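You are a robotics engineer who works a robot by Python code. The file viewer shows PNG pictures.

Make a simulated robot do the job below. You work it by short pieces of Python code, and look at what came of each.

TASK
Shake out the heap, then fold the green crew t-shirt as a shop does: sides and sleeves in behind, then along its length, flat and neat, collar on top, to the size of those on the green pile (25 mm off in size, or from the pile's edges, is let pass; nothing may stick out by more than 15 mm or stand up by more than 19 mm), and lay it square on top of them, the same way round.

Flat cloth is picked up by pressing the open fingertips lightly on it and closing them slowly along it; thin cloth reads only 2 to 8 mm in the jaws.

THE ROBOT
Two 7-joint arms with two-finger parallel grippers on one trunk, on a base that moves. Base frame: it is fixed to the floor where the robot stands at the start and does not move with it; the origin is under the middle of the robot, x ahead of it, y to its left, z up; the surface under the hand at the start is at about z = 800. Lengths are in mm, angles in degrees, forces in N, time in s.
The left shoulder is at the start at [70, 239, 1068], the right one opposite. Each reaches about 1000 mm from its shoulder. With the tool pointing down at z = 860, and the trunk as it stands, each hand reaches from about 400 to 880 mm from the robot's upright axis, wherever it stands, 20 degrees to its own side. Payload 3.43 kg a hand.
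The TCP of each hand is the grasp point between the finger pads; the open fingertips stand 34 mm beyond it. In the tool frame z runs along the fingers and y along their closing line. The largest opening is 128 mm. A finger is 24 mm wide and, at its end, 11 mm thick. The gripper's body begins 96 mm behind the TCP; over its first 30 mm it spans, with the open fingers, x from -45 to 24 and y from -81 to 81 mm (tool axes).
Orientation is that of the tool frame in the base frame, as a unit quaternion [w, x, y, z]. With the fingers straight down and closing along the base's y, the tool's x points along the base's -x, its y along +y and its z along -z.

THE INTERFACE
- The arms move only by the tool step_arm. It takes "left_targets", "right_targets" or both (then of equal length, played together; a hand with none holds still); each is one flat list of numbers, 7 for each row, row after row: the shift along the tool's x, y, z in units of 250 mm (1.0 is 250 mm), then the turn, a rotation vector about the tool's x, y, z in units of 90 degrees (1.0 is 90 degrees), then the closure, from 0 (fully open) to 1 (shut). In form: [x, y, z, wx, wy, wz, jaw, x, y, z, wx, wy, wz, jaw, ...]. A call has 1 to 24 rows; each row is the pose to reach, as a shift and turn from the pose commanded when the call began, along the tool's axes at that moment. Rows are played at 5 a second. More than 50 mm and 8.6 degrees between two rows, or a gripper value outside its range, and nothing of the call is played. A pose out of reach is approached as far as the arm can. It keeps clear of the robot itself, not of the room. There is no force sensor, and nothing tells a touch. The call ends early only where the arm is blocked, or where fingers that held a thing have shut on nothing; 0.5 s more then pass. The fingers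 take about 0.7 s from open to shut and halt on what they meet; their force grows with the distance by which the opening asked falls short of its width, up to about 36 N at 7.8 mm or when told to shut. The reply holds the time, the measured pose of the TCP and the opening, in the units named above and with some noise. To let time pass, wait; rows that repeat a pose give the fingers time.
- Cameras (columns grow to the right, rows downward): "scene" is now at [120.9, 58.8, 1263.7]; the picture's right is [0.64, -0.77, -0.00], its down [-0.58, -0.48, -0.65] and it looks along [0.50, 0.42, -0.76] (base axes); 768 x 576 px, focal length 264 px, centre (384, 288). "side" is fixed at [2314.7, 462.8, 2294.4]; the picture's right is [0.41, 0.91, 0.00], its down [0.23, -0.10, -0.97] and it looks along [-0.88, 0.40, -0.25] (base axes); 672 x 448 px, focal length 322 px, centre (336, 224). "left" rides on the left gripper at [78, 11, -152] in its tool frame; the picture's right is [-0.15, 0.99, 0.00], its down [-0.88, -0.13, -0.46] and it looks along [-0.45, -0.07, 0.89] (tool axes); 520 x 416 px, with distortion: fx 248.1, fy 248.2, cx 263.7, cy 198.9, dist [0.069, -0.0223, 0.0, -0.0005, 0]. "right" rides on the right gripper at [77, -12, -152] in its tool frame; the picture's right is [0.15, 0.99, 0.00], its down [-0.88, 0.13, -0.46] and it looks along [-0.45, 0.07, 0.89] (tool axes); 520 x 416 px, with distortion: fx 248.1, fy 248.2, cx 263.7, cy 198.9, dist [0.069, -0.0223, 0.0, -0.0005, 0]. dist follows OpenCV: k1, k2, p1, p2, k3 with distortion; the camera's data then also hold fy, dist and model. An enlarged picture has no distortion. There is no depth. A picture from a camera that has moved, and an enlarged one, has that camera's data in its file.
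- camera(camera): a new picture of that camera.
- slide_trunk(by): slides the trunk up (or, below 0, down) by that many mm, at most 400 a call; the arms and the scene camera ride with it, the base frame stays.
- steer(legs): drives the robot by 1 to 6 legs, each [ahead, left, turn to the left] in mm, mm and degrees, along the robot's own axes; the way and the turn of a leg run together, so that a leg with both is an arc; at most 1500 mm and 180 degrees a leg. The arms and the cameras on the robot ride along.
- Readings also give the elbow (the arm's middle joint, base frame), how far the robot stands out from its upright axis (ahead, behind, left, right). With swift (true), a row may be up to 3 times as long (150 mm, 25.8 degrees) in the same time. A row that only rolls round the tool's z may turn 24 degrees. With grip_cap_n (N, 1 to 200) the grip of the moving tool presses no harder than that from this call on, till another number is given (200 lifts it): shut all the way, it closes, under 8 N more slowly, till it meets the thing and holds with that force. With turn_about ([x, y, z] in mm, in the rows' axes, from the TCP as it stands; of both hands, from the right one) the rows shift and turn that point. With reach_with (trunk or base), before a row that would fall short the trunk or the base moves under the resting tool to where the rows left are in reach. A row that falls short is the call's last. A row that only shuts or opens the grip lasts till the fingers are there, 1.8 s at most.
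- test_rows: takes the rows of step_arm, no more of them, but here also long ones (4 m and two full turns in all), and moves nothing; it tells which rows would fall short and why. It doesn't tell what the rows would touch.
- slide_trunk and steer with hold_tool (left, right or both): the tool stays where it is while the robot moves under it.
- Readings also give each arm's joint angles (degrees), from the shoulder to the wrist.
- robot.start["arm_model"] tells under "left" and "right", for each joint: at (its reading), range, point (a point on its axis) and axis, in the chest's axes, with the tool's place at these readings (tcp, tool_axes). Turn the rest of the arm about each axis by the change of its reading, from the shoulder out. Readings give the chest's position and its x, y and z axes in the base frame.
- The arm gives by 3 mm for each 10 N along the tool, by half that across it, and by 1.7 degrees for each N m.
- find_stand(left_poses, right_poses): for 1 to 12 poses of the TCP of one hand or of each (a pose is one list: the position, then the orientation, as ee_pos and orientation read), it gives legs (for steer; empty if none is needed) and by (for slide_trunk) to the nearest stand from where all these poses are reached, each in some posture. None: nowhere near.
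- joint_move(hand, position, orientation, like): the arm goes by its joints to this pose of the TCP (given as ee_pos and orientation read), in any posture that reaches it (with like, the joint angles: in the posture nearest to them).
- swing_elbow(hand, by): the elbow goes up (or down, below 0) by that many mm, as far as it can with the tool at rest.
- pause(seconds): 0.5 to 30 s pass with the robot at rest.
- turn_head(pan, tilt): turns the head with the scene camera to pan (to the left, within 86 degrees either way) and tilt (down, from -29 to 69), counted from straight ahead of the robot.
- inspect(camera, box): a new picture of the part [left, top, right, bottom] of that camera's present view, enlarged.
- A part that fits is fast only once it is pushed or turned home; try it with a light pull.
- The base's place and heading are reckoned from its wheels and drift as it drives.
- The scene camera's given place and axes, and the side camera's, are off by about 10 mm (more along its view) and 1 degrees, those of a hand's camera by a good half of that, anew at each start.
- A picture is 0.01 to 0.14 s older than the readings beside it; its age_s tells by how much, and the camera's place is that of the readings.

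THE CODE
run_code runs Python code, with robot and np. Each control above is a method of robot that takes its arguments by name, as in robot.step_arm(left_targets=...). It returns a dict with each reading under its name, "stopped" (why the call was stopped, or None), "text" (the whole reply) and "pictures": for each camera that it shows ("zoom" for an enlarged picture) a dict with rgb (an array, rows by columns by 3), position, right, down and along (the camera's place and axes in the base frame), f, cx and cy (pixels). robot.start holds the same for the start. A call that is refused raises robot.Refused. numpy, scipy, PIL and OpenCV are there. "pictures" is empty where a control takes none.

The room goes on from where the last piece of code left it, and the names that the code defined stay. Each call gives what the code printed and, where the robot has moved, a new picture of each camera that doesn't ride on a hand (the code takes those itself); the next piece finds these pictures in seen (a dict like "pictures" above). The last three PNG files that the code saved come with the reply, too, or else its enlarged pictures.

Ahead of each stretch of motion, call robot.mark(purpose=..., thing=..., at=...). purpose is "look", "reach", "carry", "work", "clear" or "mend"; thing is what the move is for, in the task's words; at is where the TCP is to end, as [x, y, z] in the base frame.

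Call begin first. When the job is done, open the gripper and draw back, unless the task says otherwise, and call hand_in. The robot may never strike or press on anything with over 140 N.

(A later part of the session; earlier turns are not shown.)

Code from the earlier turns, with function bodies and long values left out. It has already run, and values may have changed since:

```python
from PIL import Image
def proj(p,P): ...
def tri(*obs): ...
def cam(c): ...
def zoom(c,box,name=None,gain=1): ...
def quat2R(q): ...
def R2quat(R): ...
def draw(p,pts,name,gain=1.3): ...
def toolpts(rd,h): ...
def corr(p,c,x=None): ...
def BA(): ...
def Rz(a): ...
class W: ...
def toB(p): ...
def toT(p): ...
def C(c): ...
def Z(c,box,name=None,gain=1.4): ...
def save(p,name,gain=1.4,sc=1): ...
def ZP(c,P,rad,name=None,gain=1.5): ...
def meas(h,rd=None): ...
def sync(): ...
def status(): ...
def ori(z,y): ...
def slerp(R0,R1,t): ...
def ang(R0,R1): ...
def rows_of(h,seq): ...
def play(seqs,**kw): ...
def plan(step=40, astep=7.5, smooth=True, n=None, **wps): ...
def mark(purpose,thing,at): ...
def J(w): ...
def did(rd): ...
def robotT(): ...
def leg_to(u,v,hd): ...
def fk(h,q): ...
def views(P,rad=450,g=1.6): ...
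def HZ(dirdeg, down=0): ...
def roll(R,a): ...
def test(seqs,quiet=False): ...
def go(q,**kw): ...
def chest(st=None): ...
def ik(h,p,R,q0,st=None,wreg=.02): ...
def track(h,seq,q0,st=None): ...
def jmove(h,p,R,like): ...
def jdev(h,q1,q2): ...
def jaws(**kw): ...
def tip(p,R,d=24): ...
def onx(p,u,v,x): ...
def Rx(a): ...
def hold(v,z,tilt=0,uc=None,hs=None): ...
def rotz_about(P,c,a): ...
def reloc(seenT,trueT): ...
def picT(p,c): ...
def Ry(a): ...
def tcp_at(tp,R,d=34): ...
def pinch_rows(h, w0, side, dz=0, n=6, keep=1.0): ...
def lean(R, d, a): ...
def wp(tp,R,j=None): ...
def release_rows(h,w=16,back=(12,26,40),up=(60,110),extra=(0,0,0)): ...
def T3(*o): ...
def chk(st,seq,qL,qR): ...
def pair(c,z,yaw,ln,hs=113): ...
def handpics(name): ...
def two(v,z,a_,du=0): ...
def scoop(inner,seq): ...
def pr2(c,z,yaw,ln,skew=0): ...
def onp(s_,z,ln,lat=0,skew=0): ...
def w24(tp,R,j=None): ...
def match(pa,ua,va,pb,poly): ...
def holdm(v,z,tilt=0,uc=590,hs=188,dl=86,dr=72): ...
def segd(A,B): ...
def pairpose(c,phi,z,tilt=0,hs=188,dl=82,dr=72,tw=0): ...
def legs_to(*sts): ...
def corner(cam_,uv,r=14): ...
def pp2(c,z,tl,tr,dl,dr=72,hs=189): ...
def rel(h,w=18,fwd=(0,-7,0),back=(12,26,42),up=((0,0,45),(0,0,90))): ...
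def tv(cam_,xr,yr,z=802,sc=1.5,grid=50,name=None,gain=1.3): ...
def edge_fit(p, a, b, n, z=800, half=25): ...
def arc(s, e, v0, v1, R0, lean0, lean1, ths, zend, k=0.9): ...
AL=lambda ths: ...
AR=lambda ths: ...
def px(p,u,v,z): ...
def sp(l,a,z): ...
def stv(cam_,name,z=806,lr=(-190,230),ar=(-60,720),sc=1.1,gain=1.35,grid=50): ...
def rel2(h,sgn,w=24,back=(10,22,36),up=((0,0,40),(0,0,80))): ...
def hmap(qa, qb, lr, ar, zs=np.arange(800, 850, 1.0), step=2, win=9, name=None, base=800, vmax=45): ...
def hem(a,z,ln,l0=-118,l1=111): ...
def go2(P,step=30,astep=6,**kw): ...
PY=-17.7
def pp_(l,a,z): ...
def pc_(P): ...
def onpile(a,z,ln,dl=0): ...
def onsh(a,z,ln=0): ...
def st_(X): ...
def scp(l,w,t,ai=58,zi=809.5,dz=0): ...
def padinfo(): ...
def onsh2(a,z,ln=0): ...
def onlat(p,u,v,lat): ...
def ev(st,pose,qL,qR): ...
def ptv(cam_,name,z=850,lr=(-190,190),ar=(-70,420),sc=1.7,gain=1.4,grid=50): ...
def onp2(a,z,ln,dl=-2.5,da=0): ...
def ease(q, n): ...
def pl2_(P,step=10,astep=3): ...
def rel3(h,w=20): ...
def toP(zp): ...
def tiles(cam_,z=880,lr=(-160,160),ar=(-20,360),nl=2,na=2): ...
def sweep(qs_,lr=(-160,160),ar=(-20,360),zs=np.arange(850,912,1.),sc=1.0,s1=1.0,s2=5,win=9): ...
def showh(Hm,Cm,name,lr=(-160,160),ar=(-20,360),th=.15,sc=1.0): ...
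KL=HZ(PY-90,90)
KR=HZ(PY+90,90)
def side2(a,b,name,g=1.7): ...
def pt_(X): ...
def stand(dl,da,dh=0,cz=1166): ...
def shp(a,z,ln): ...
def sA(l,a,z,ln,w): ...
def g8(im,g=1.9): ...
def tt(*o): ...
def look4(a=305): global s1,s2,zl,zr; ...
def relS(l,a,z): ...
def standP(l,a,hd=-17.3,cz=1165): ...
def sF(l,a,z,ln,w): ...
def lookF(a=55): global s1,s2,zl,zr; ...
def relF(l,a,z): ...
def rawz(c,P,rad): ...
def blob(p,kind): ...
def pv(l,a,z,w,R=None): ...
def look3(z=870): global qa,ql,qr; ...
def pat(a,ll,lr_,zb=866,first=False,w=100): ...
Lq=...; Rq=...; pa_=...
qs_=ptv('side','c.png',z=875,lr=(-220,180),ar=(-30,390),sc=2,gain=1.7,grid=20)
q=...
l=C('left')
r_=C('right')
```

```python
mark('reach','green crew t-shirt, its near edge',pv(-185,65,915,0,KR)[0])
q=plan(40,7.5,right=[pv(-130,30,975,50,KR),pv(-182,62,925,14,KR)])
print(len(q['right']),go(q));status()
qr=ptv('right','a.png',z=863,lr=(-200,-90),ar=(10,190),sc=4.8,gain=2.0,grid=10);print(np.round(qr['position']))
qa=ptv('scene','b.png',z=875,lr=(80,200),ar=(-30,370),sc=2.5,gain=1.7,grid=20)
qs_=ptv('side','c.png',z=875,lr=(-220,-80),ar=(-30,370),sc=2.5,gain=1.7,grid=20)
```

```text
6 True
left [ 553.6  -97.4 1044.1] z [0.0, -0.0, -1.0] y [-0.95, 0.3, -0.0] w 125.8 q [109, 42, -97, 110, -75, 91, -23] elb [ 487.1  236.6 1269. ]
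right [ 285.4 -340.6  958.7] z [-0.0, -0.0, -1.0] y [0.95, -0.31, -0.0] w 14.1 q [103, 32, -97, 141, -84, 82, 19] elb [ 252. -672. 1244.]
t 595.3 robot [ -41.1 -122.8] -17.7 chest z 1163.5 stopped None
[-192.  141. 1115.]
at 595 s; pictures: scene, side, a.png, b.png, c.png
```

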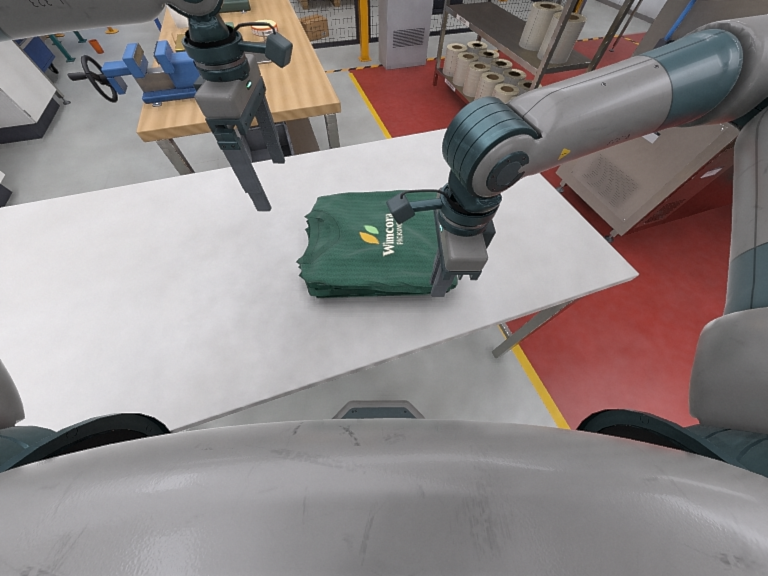

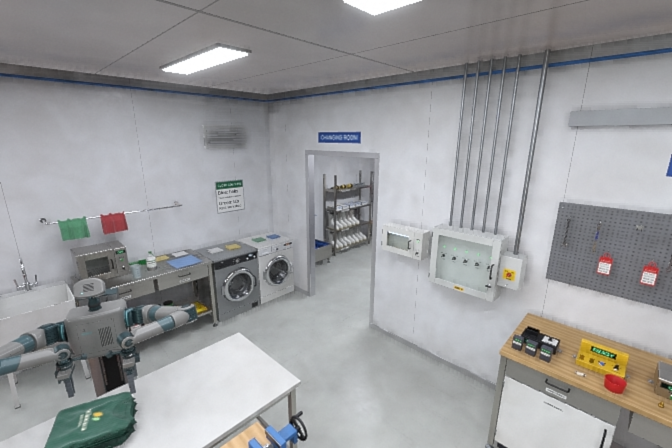

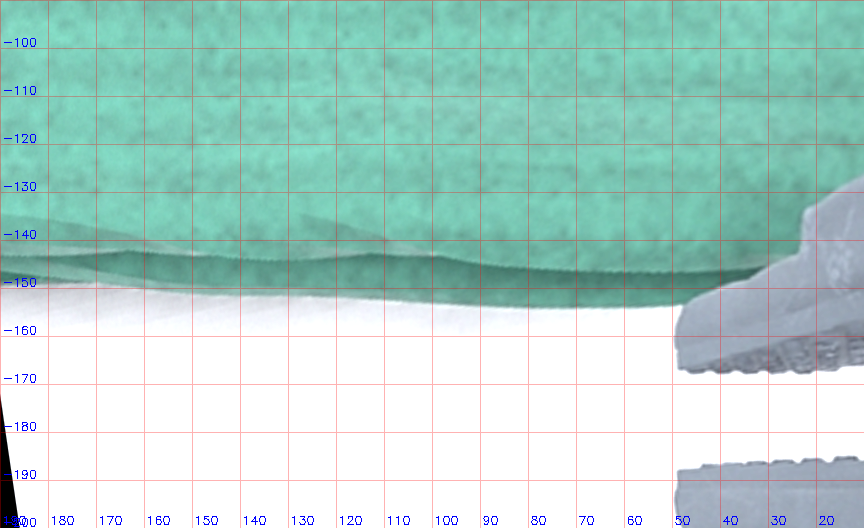

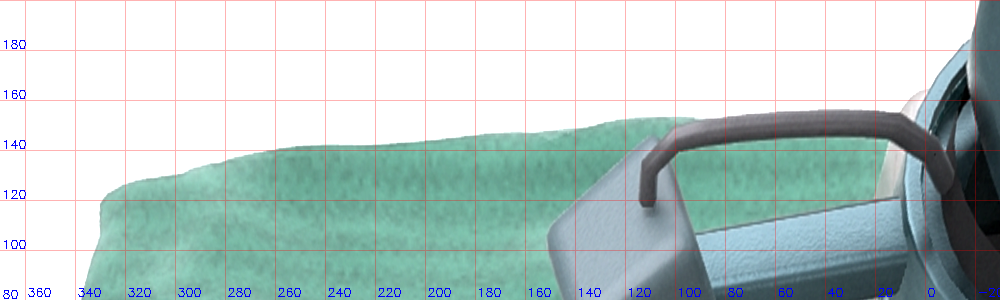

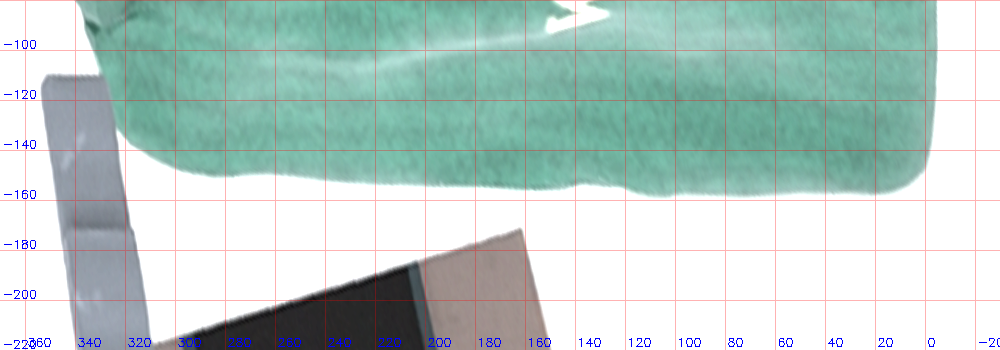

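```python
mark('work','green crew t-shirt, square its near edge',pv(-158,128,859,14,KR)[0])
pth=[(-183,65,895),(-181,66,868),(-177,66,859),(-170,66,859),(-164,66,859),(-160,66,859),(-158,66,859),(-158,66,859),(-168,68,859),(-177,82,859),(-179,108,859),(-176,126,859),(-169,128,859),(-163,128,859),(-159,128,859),(-158,128,859),(-158,128,859),(-168,128,860),(-178,122,868),(-182,100,895),(-182,70,930)]
print(go(dict(right=[pv(l,a,z,14,KR) for l,a,z in pth])));status()
qr=ptv('right','a.png',z=863,lr=(-200,-90),ar=(10,190),sc=4.8,gain=2.0,grid=10);print(np.round(qr['position']))
qs_=ptv('side','c.png',z=875,lr=(-220,-80),ar=(-30,370),sc=2.5,gain=1.7,grid=20)
qa=ptv('scene','b.png',z=865,lr=(-200,-60),ar=(-30,340),sc=2.6,gain=2.0,grid=20)
```

```text
True
left [ 553.9  -97.2 1044.1] z [0.0, -0.0, -1.0] y [-0.95, 0.3, -0.0] w 125.8 q [109, 42, -97, 110, -75, 91, -23] elb [ 487.1  236.6 1269. ]
right [ 287.7 -332.8  963.8] z [0.0, -0.0, -1.0] y [0.95, -0.31, 0.0] w 14.1 q [103, 30, -96, 140, -83, 82, 19] elb [ 257.2 -665.5 1247. ]
t 600.2 robot [ -41.1 -122.8] -17.7 chest z 1163.5 stopped None
[-192.  149. 1120.]
at 600 s; pictures: scene, side, a.png, c.png, b.png
```

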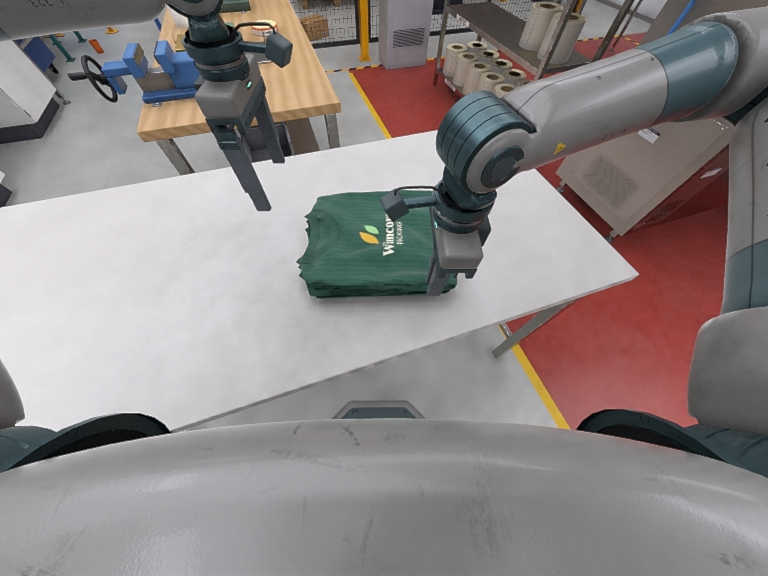

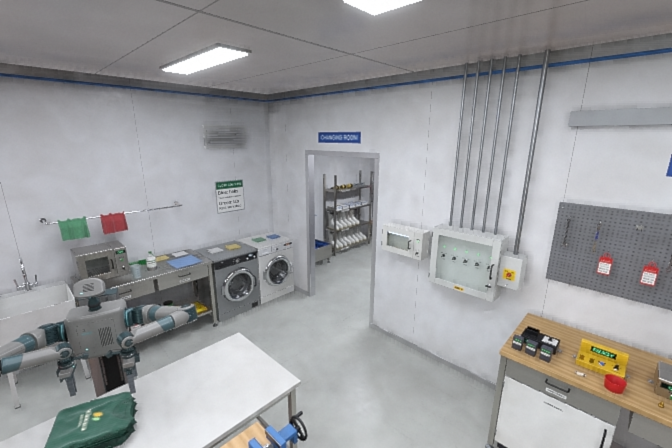

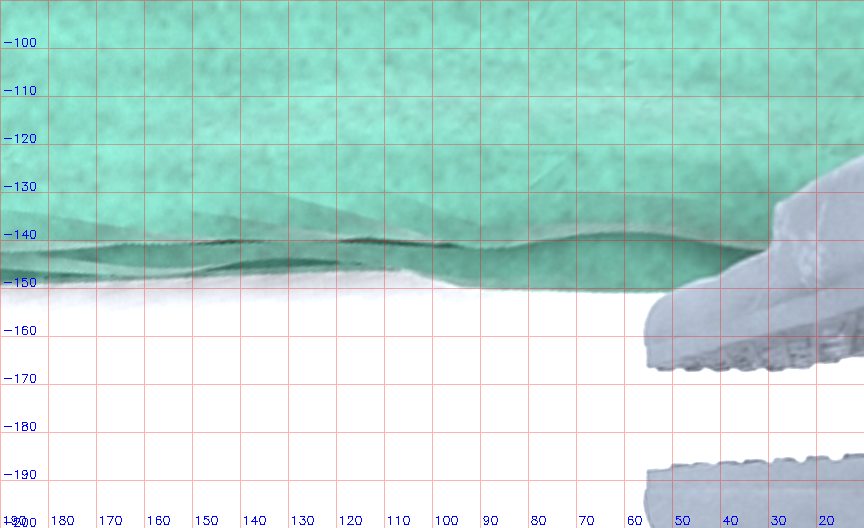

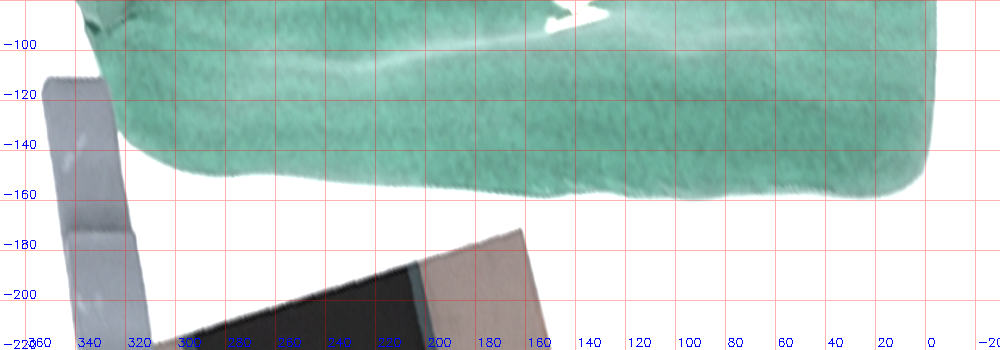

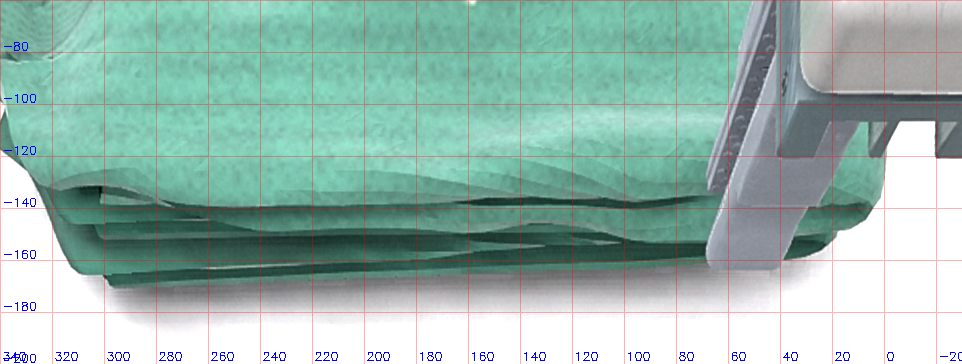

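```python
mark('work','green crew t-shirt, square its near edge',pv(-159,66,852,14,KR)[0])
pth=[(-183,68,895),(-181,66,862),(-176,66,851),(-169,66,851),(-164,66,852),(-161,66,854),(-159,66,857),(-158,66,860),(-158,66,860),(-168,66,860),(-178,68,868),(-182,72,895),(-182,80,930)]
print(go(dict(right=[pv(l,a,z,14,KR) for l,a,z in pth])));status()
qr=ptv('right','a.png',z=863,lr=(-200,-90),ar=(10,190),sc=4.8,gain=2.0,grid=10);print(np.round(qr['position']))
qs_=ptv('side','c.png',z=875,lr=(-220,-80),ar=(-30,370),sc=2.5,gain=1.7,grid=20)
```

```text
True
left [ 553.9  -97.6 1044.1] z [0.0, -0.0, -1.0] y [-0.95, 0.3, -0.0] w 125.8 q [109, 42, -96, 110, -75, 91, -23] elb [ 487.1  236.6 1268. ]
right [ 290.6 -323.5  963.3] z [0.0, -0.0, -1.0] y [0.95, -0.31, 0.0] w 14.1 q [103, 28, -96, 140, -83, 82, 20] elb [ 266.2 -655.4 1248. ]
t 603.4 robot [ -41.1 -122.8] -17.7 chest z 1162.6 stopped None
[-192.  159. 1120.]
at 603 s; pictures: scene, side, a.png, c.png
```

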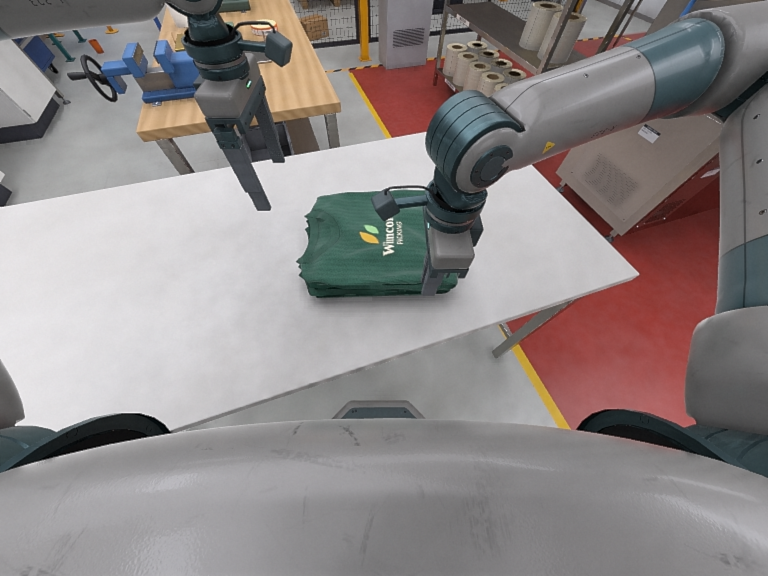

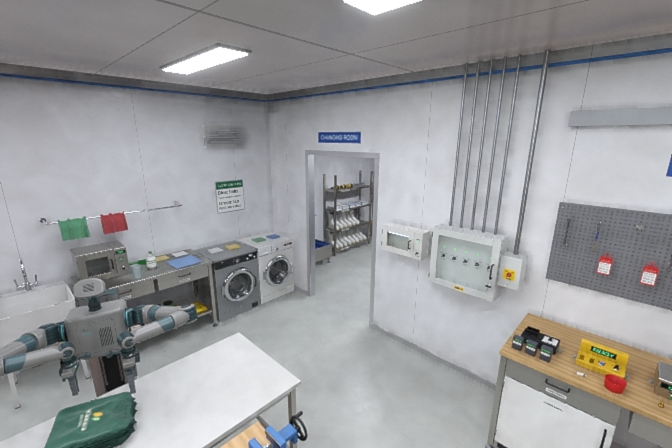

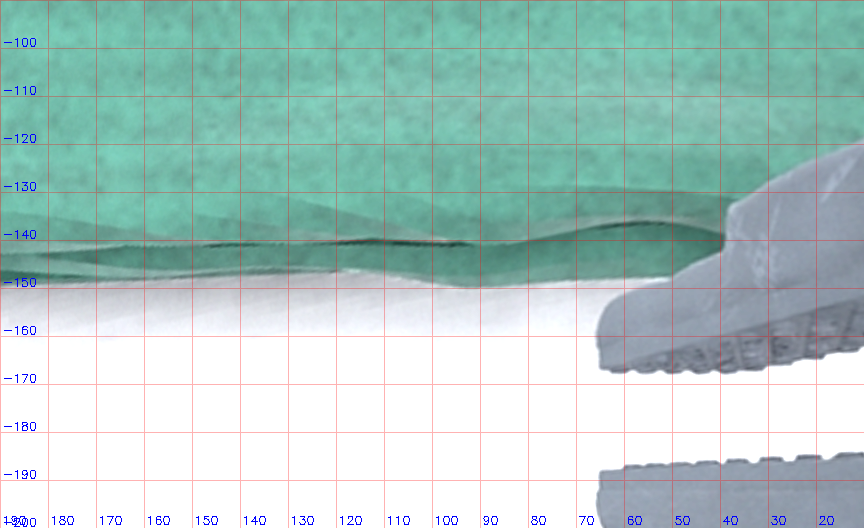

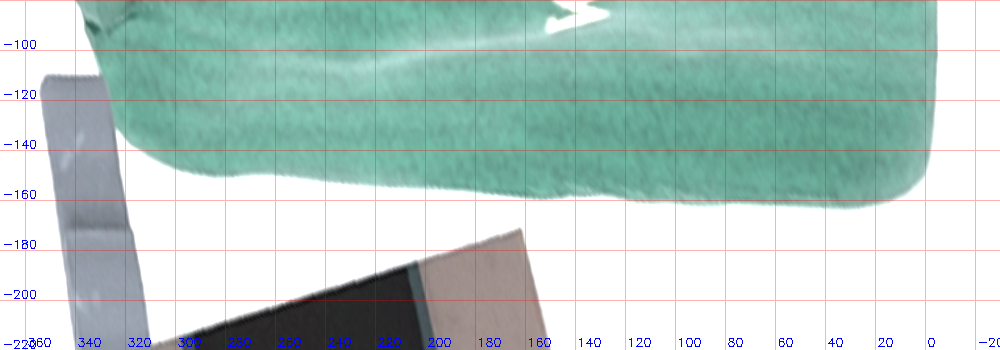

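```python
mark('work','green crew t-shirt, pat it flat',pv(-102,50,868,22,KR)[0])
pth=[(-150,66,928),(-118,55,918),(-106,50,900),(-105,50,884),(-104,50,874),(-103,50,869),(-102,50,867),(-102,50,867),(-102,50,880),(-102,50,905)]
ok=go(dict(right=[pv(l,a,z,22,KR) for l,a,z in pth]));print(ok)
if ok:
    mark('clear','green crew t-shirt',pv(-150,-40,1010,128,KR)[0])
    print(go(plan(40,7.5,right=[pv(-120,30,960,70,KR),pv(-150,-40,1010,128,KR)])))
status()
qr=ptv('right','a.png',z=863,lr=(-200,-90),ar=(-30,110),sc=4.8,gain=2.0,grid=10);print(np.round(qr['position']))
qs_=ptv('side','c.png',z=875,lr=(-220,-80),ar=(-30,370),sc=2.5,gain=1.7,grid=20)
qa=ptv('scene','b.png',z=880,gain=1.6)
```

```text
True
True
left [ 553.7  -97.9 1043.9] z [-0.0, -0.0, -1.0] y [-0.95, 0.3, 0.0] w 125.8 q [108, 42, -97, 110, -75, 91, -23] elb [ 487.1  236.6 1269. ]
right [ 284.6 -448.1 1043.5] z [0.0, 0.0, -1.0] y [0.95, -0.3, 0.0] w 128.1 q [112, 50, -92, 137, -71, 89, -4] elb [ 128.1 -750.6 1273. ]
t 607.6 robot [ -41.1 -122.8] -17.7 chest z 1163.8 stopped None
[-161.   37. 1200.]
at 608 s; pictures: scene, side, a.png, c.png, b.png
```

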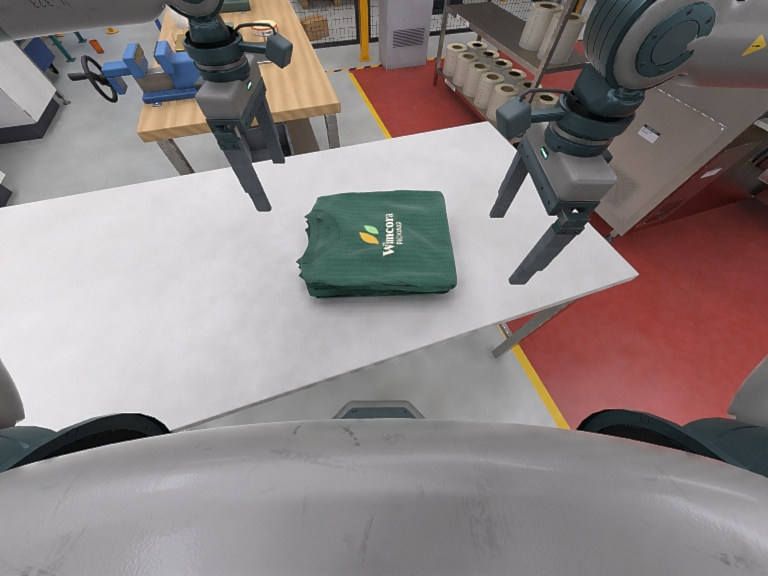

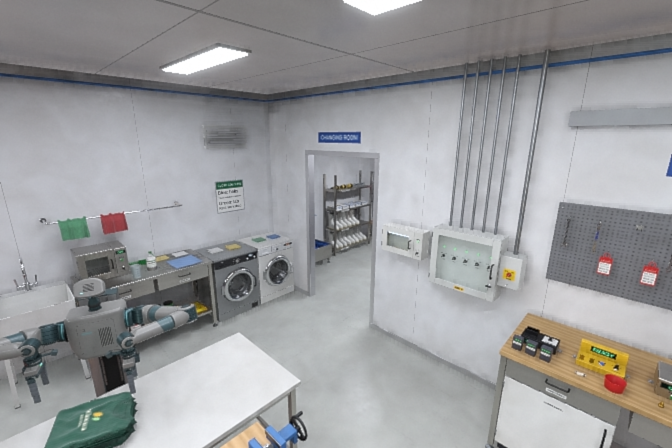

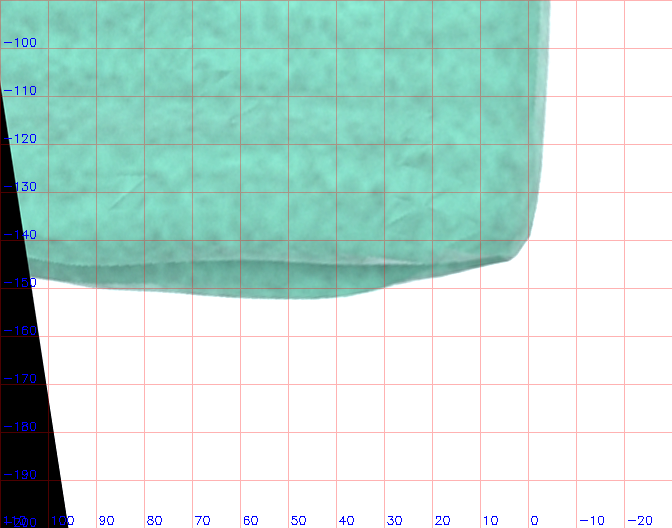

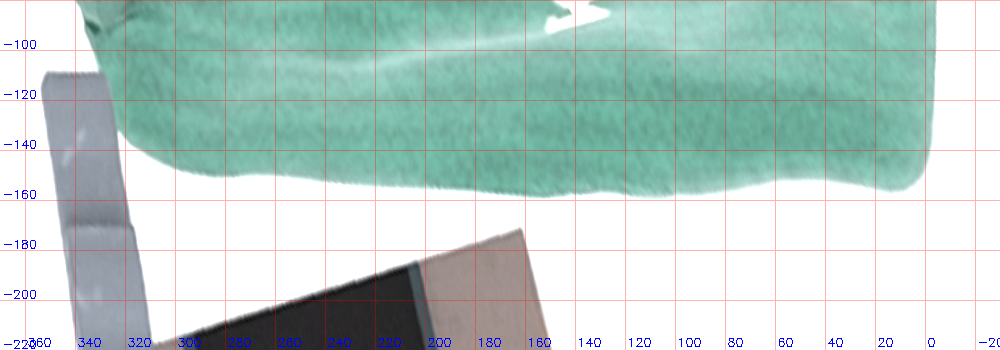

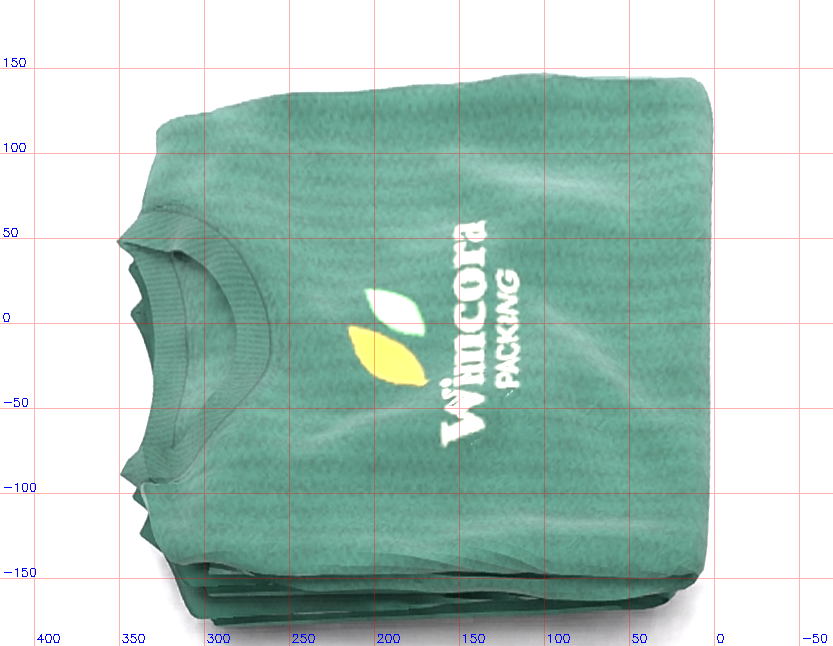

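```python
qa=ptv('scene','a.png',z=883,lr=(-110,130),ar=(-20,240),sc=3,gain=1.7,grid=20)
qs_=ptv('side','b.png',z=883,lr=(-110,130),ar=(-20,240),sc=3,gain=1.7,grid=20)
Hm,Cm=sweep([qa,qs_],lr=(-110,100),ar=(0,240),zs=np.arange(870,900,1.),s1=2,s2=9,win=12)
print(np.round(Hm[10::30,10::30]).astype(int));print(np.round(Cm[10::30,10::30],1))
ZP('side',pp_(20,200,860),210,'c.png',1.7);
```

```text
[[893 882 871 890 892 898 897 895]
 [870 882 889 874 876 875 893 873]
 [884 882 882 897 874 883 890 874]
 [893 880 880 895 899 898 889 898]
 [898 887 888 887 875 897 890 887]
 [880 873 875 898 899 875 891 895]
 [895 874 898 898 892 898 884 896]]
[[0.4 0.5 0.4 0.6 0.3 0.4 0.4 0.1]
 [0.4 0.4 0.3 0.2 0.3 0.4 0.3 0.3]
 [0.2 0.4 0.3 0.1 0.2 0.2 0.2 0.1]
 [0.3 0.4 0.5 0.1 0.1 0.2 0.3 0.1]
 [0.2 0.1 0.1 0.  0.1 0.2 0.4 0.2]
 [0.2 0.5 0.3 0.2 0.2 0.1 0.3 0.3]
 [0.5 0.4 0.3 0.4 0.3 0.2 0.4 0.2]]
at 608 s; pictures: a.png, b.png, c.png
```

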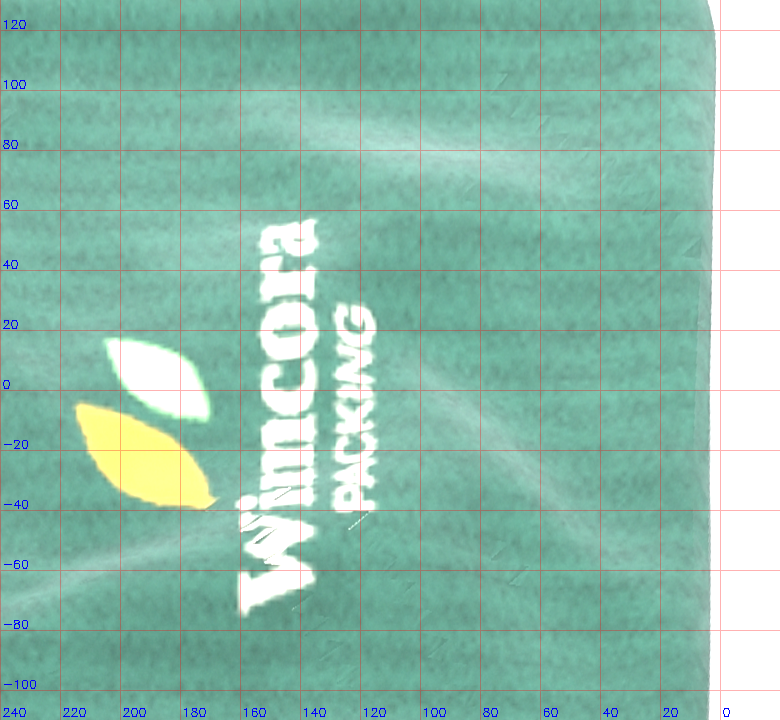

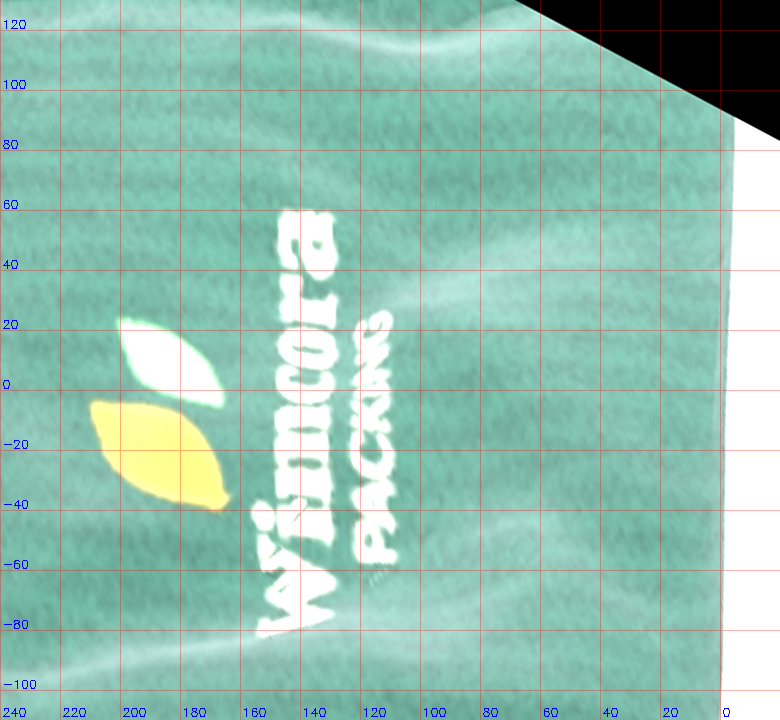

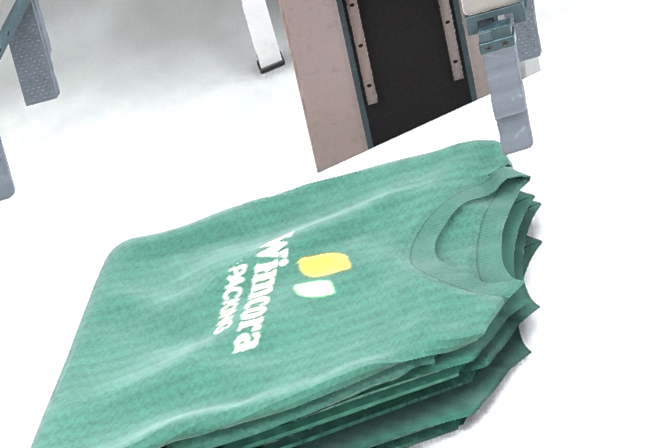

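```python
mark('work','green crew t-shirt, pat it flat',pv(10,98,868,88,KR)[0])
q=plan(40,7.5,right=[pv(-10,85,945,92,KR),pv(10,98,905,84,KR)])
q['right']+=[pv(10,98,z,w,KR) for z,w in[(888,84),(878,84),(871,87),(867,90),(867,90),(882,90),(910,92)]]
ok=go(q);print(ok)
if ok:
    mark('clear','green crew t-shirt',pv(0,-60,1010,128,KR)[0])
    print(go(plan(40,7.5,right=[pv(8,70,960,110,KR),pv(0,-60,1010,128,KR)])))
status()
qa=ptv('scene','a.png',z=883,gain=1.6,sc=2,grid=20)
qs_=ptv('side','b.png',z=883,gain=1.6,sc=2,grid=20)
ZP('scene',pp_(0,170,870),220,'c.png',1.6);
```

```text
True
True
left [ 553.8  -97.7 1044.1] z [0.0, -0.0, -1.0] y [-0.95, 0.3, -0.0] w 125.8 q [109, 42, -96, 110, -75, 91, -23] elb [ 487.1  236.6 1269. ]
right [ 421.4 -512.7 1043.6] z [0.0, -0.0, -1.0] y [0.95, -0.3, 0.0] w 128.1 q [107, 46, -95, 110, -76, 93, -25] elb [ 164.3 -736.3 1257. ]
t 613.4 robot [ -41.1 -122.8] -17.7 chest z 1163.0 stopped None
at 613 s; pictures: scene, side, a.png, b.png, c.png
```

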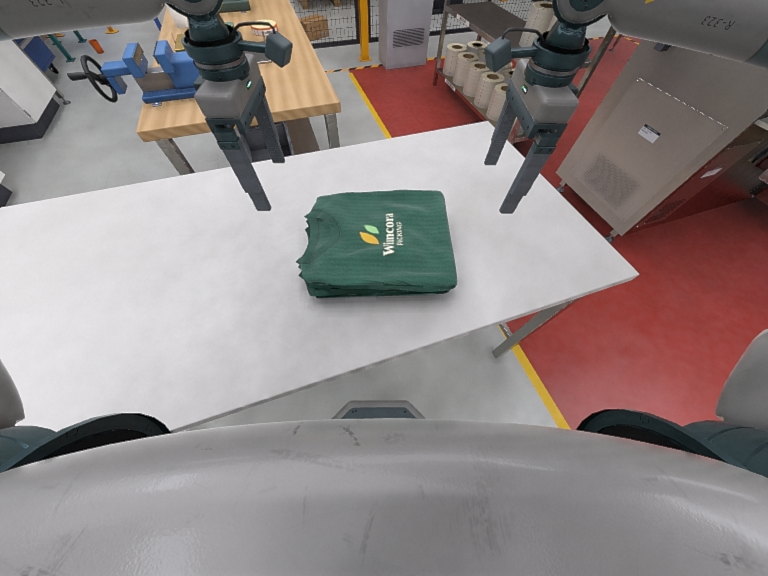

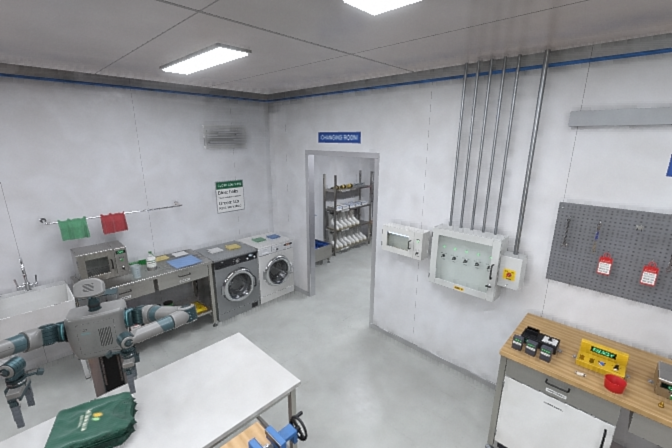

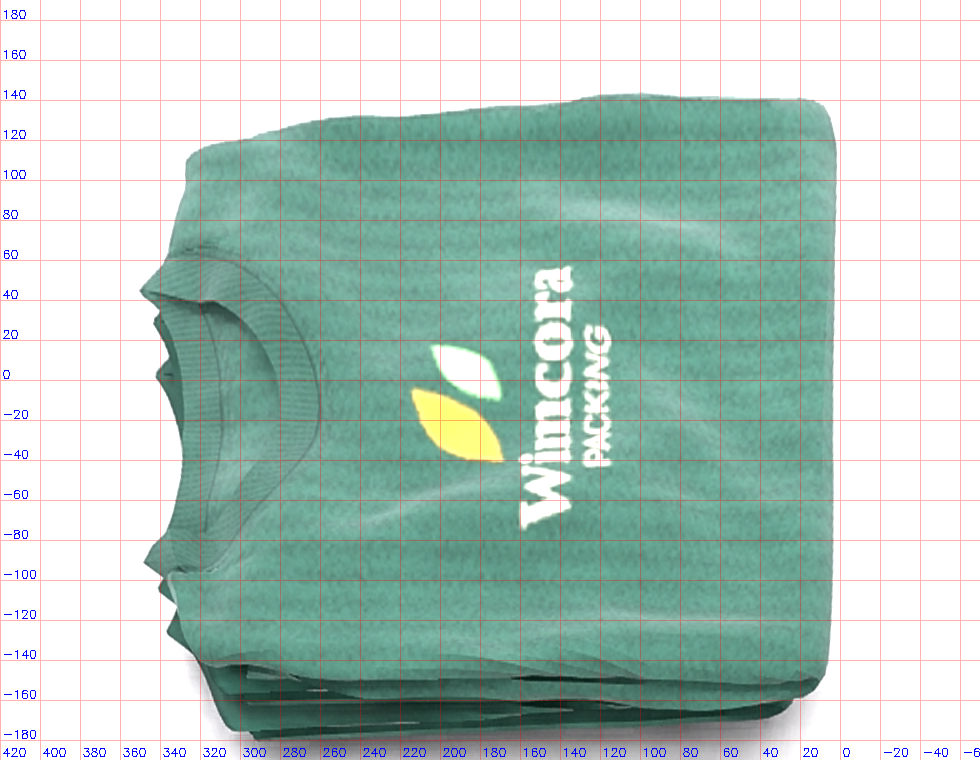

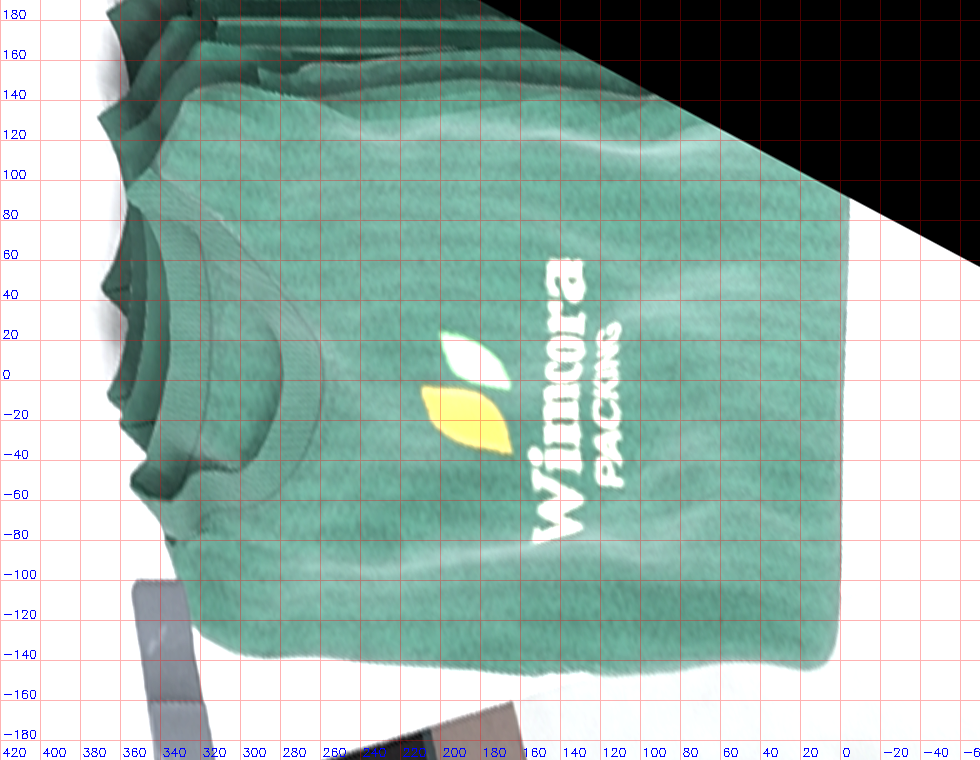

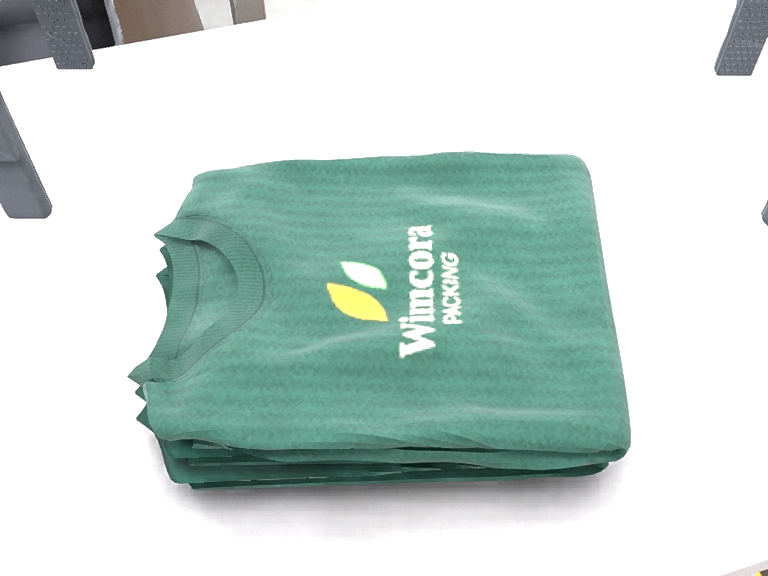

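Request:
hand_in()

```text
Handed in.
```

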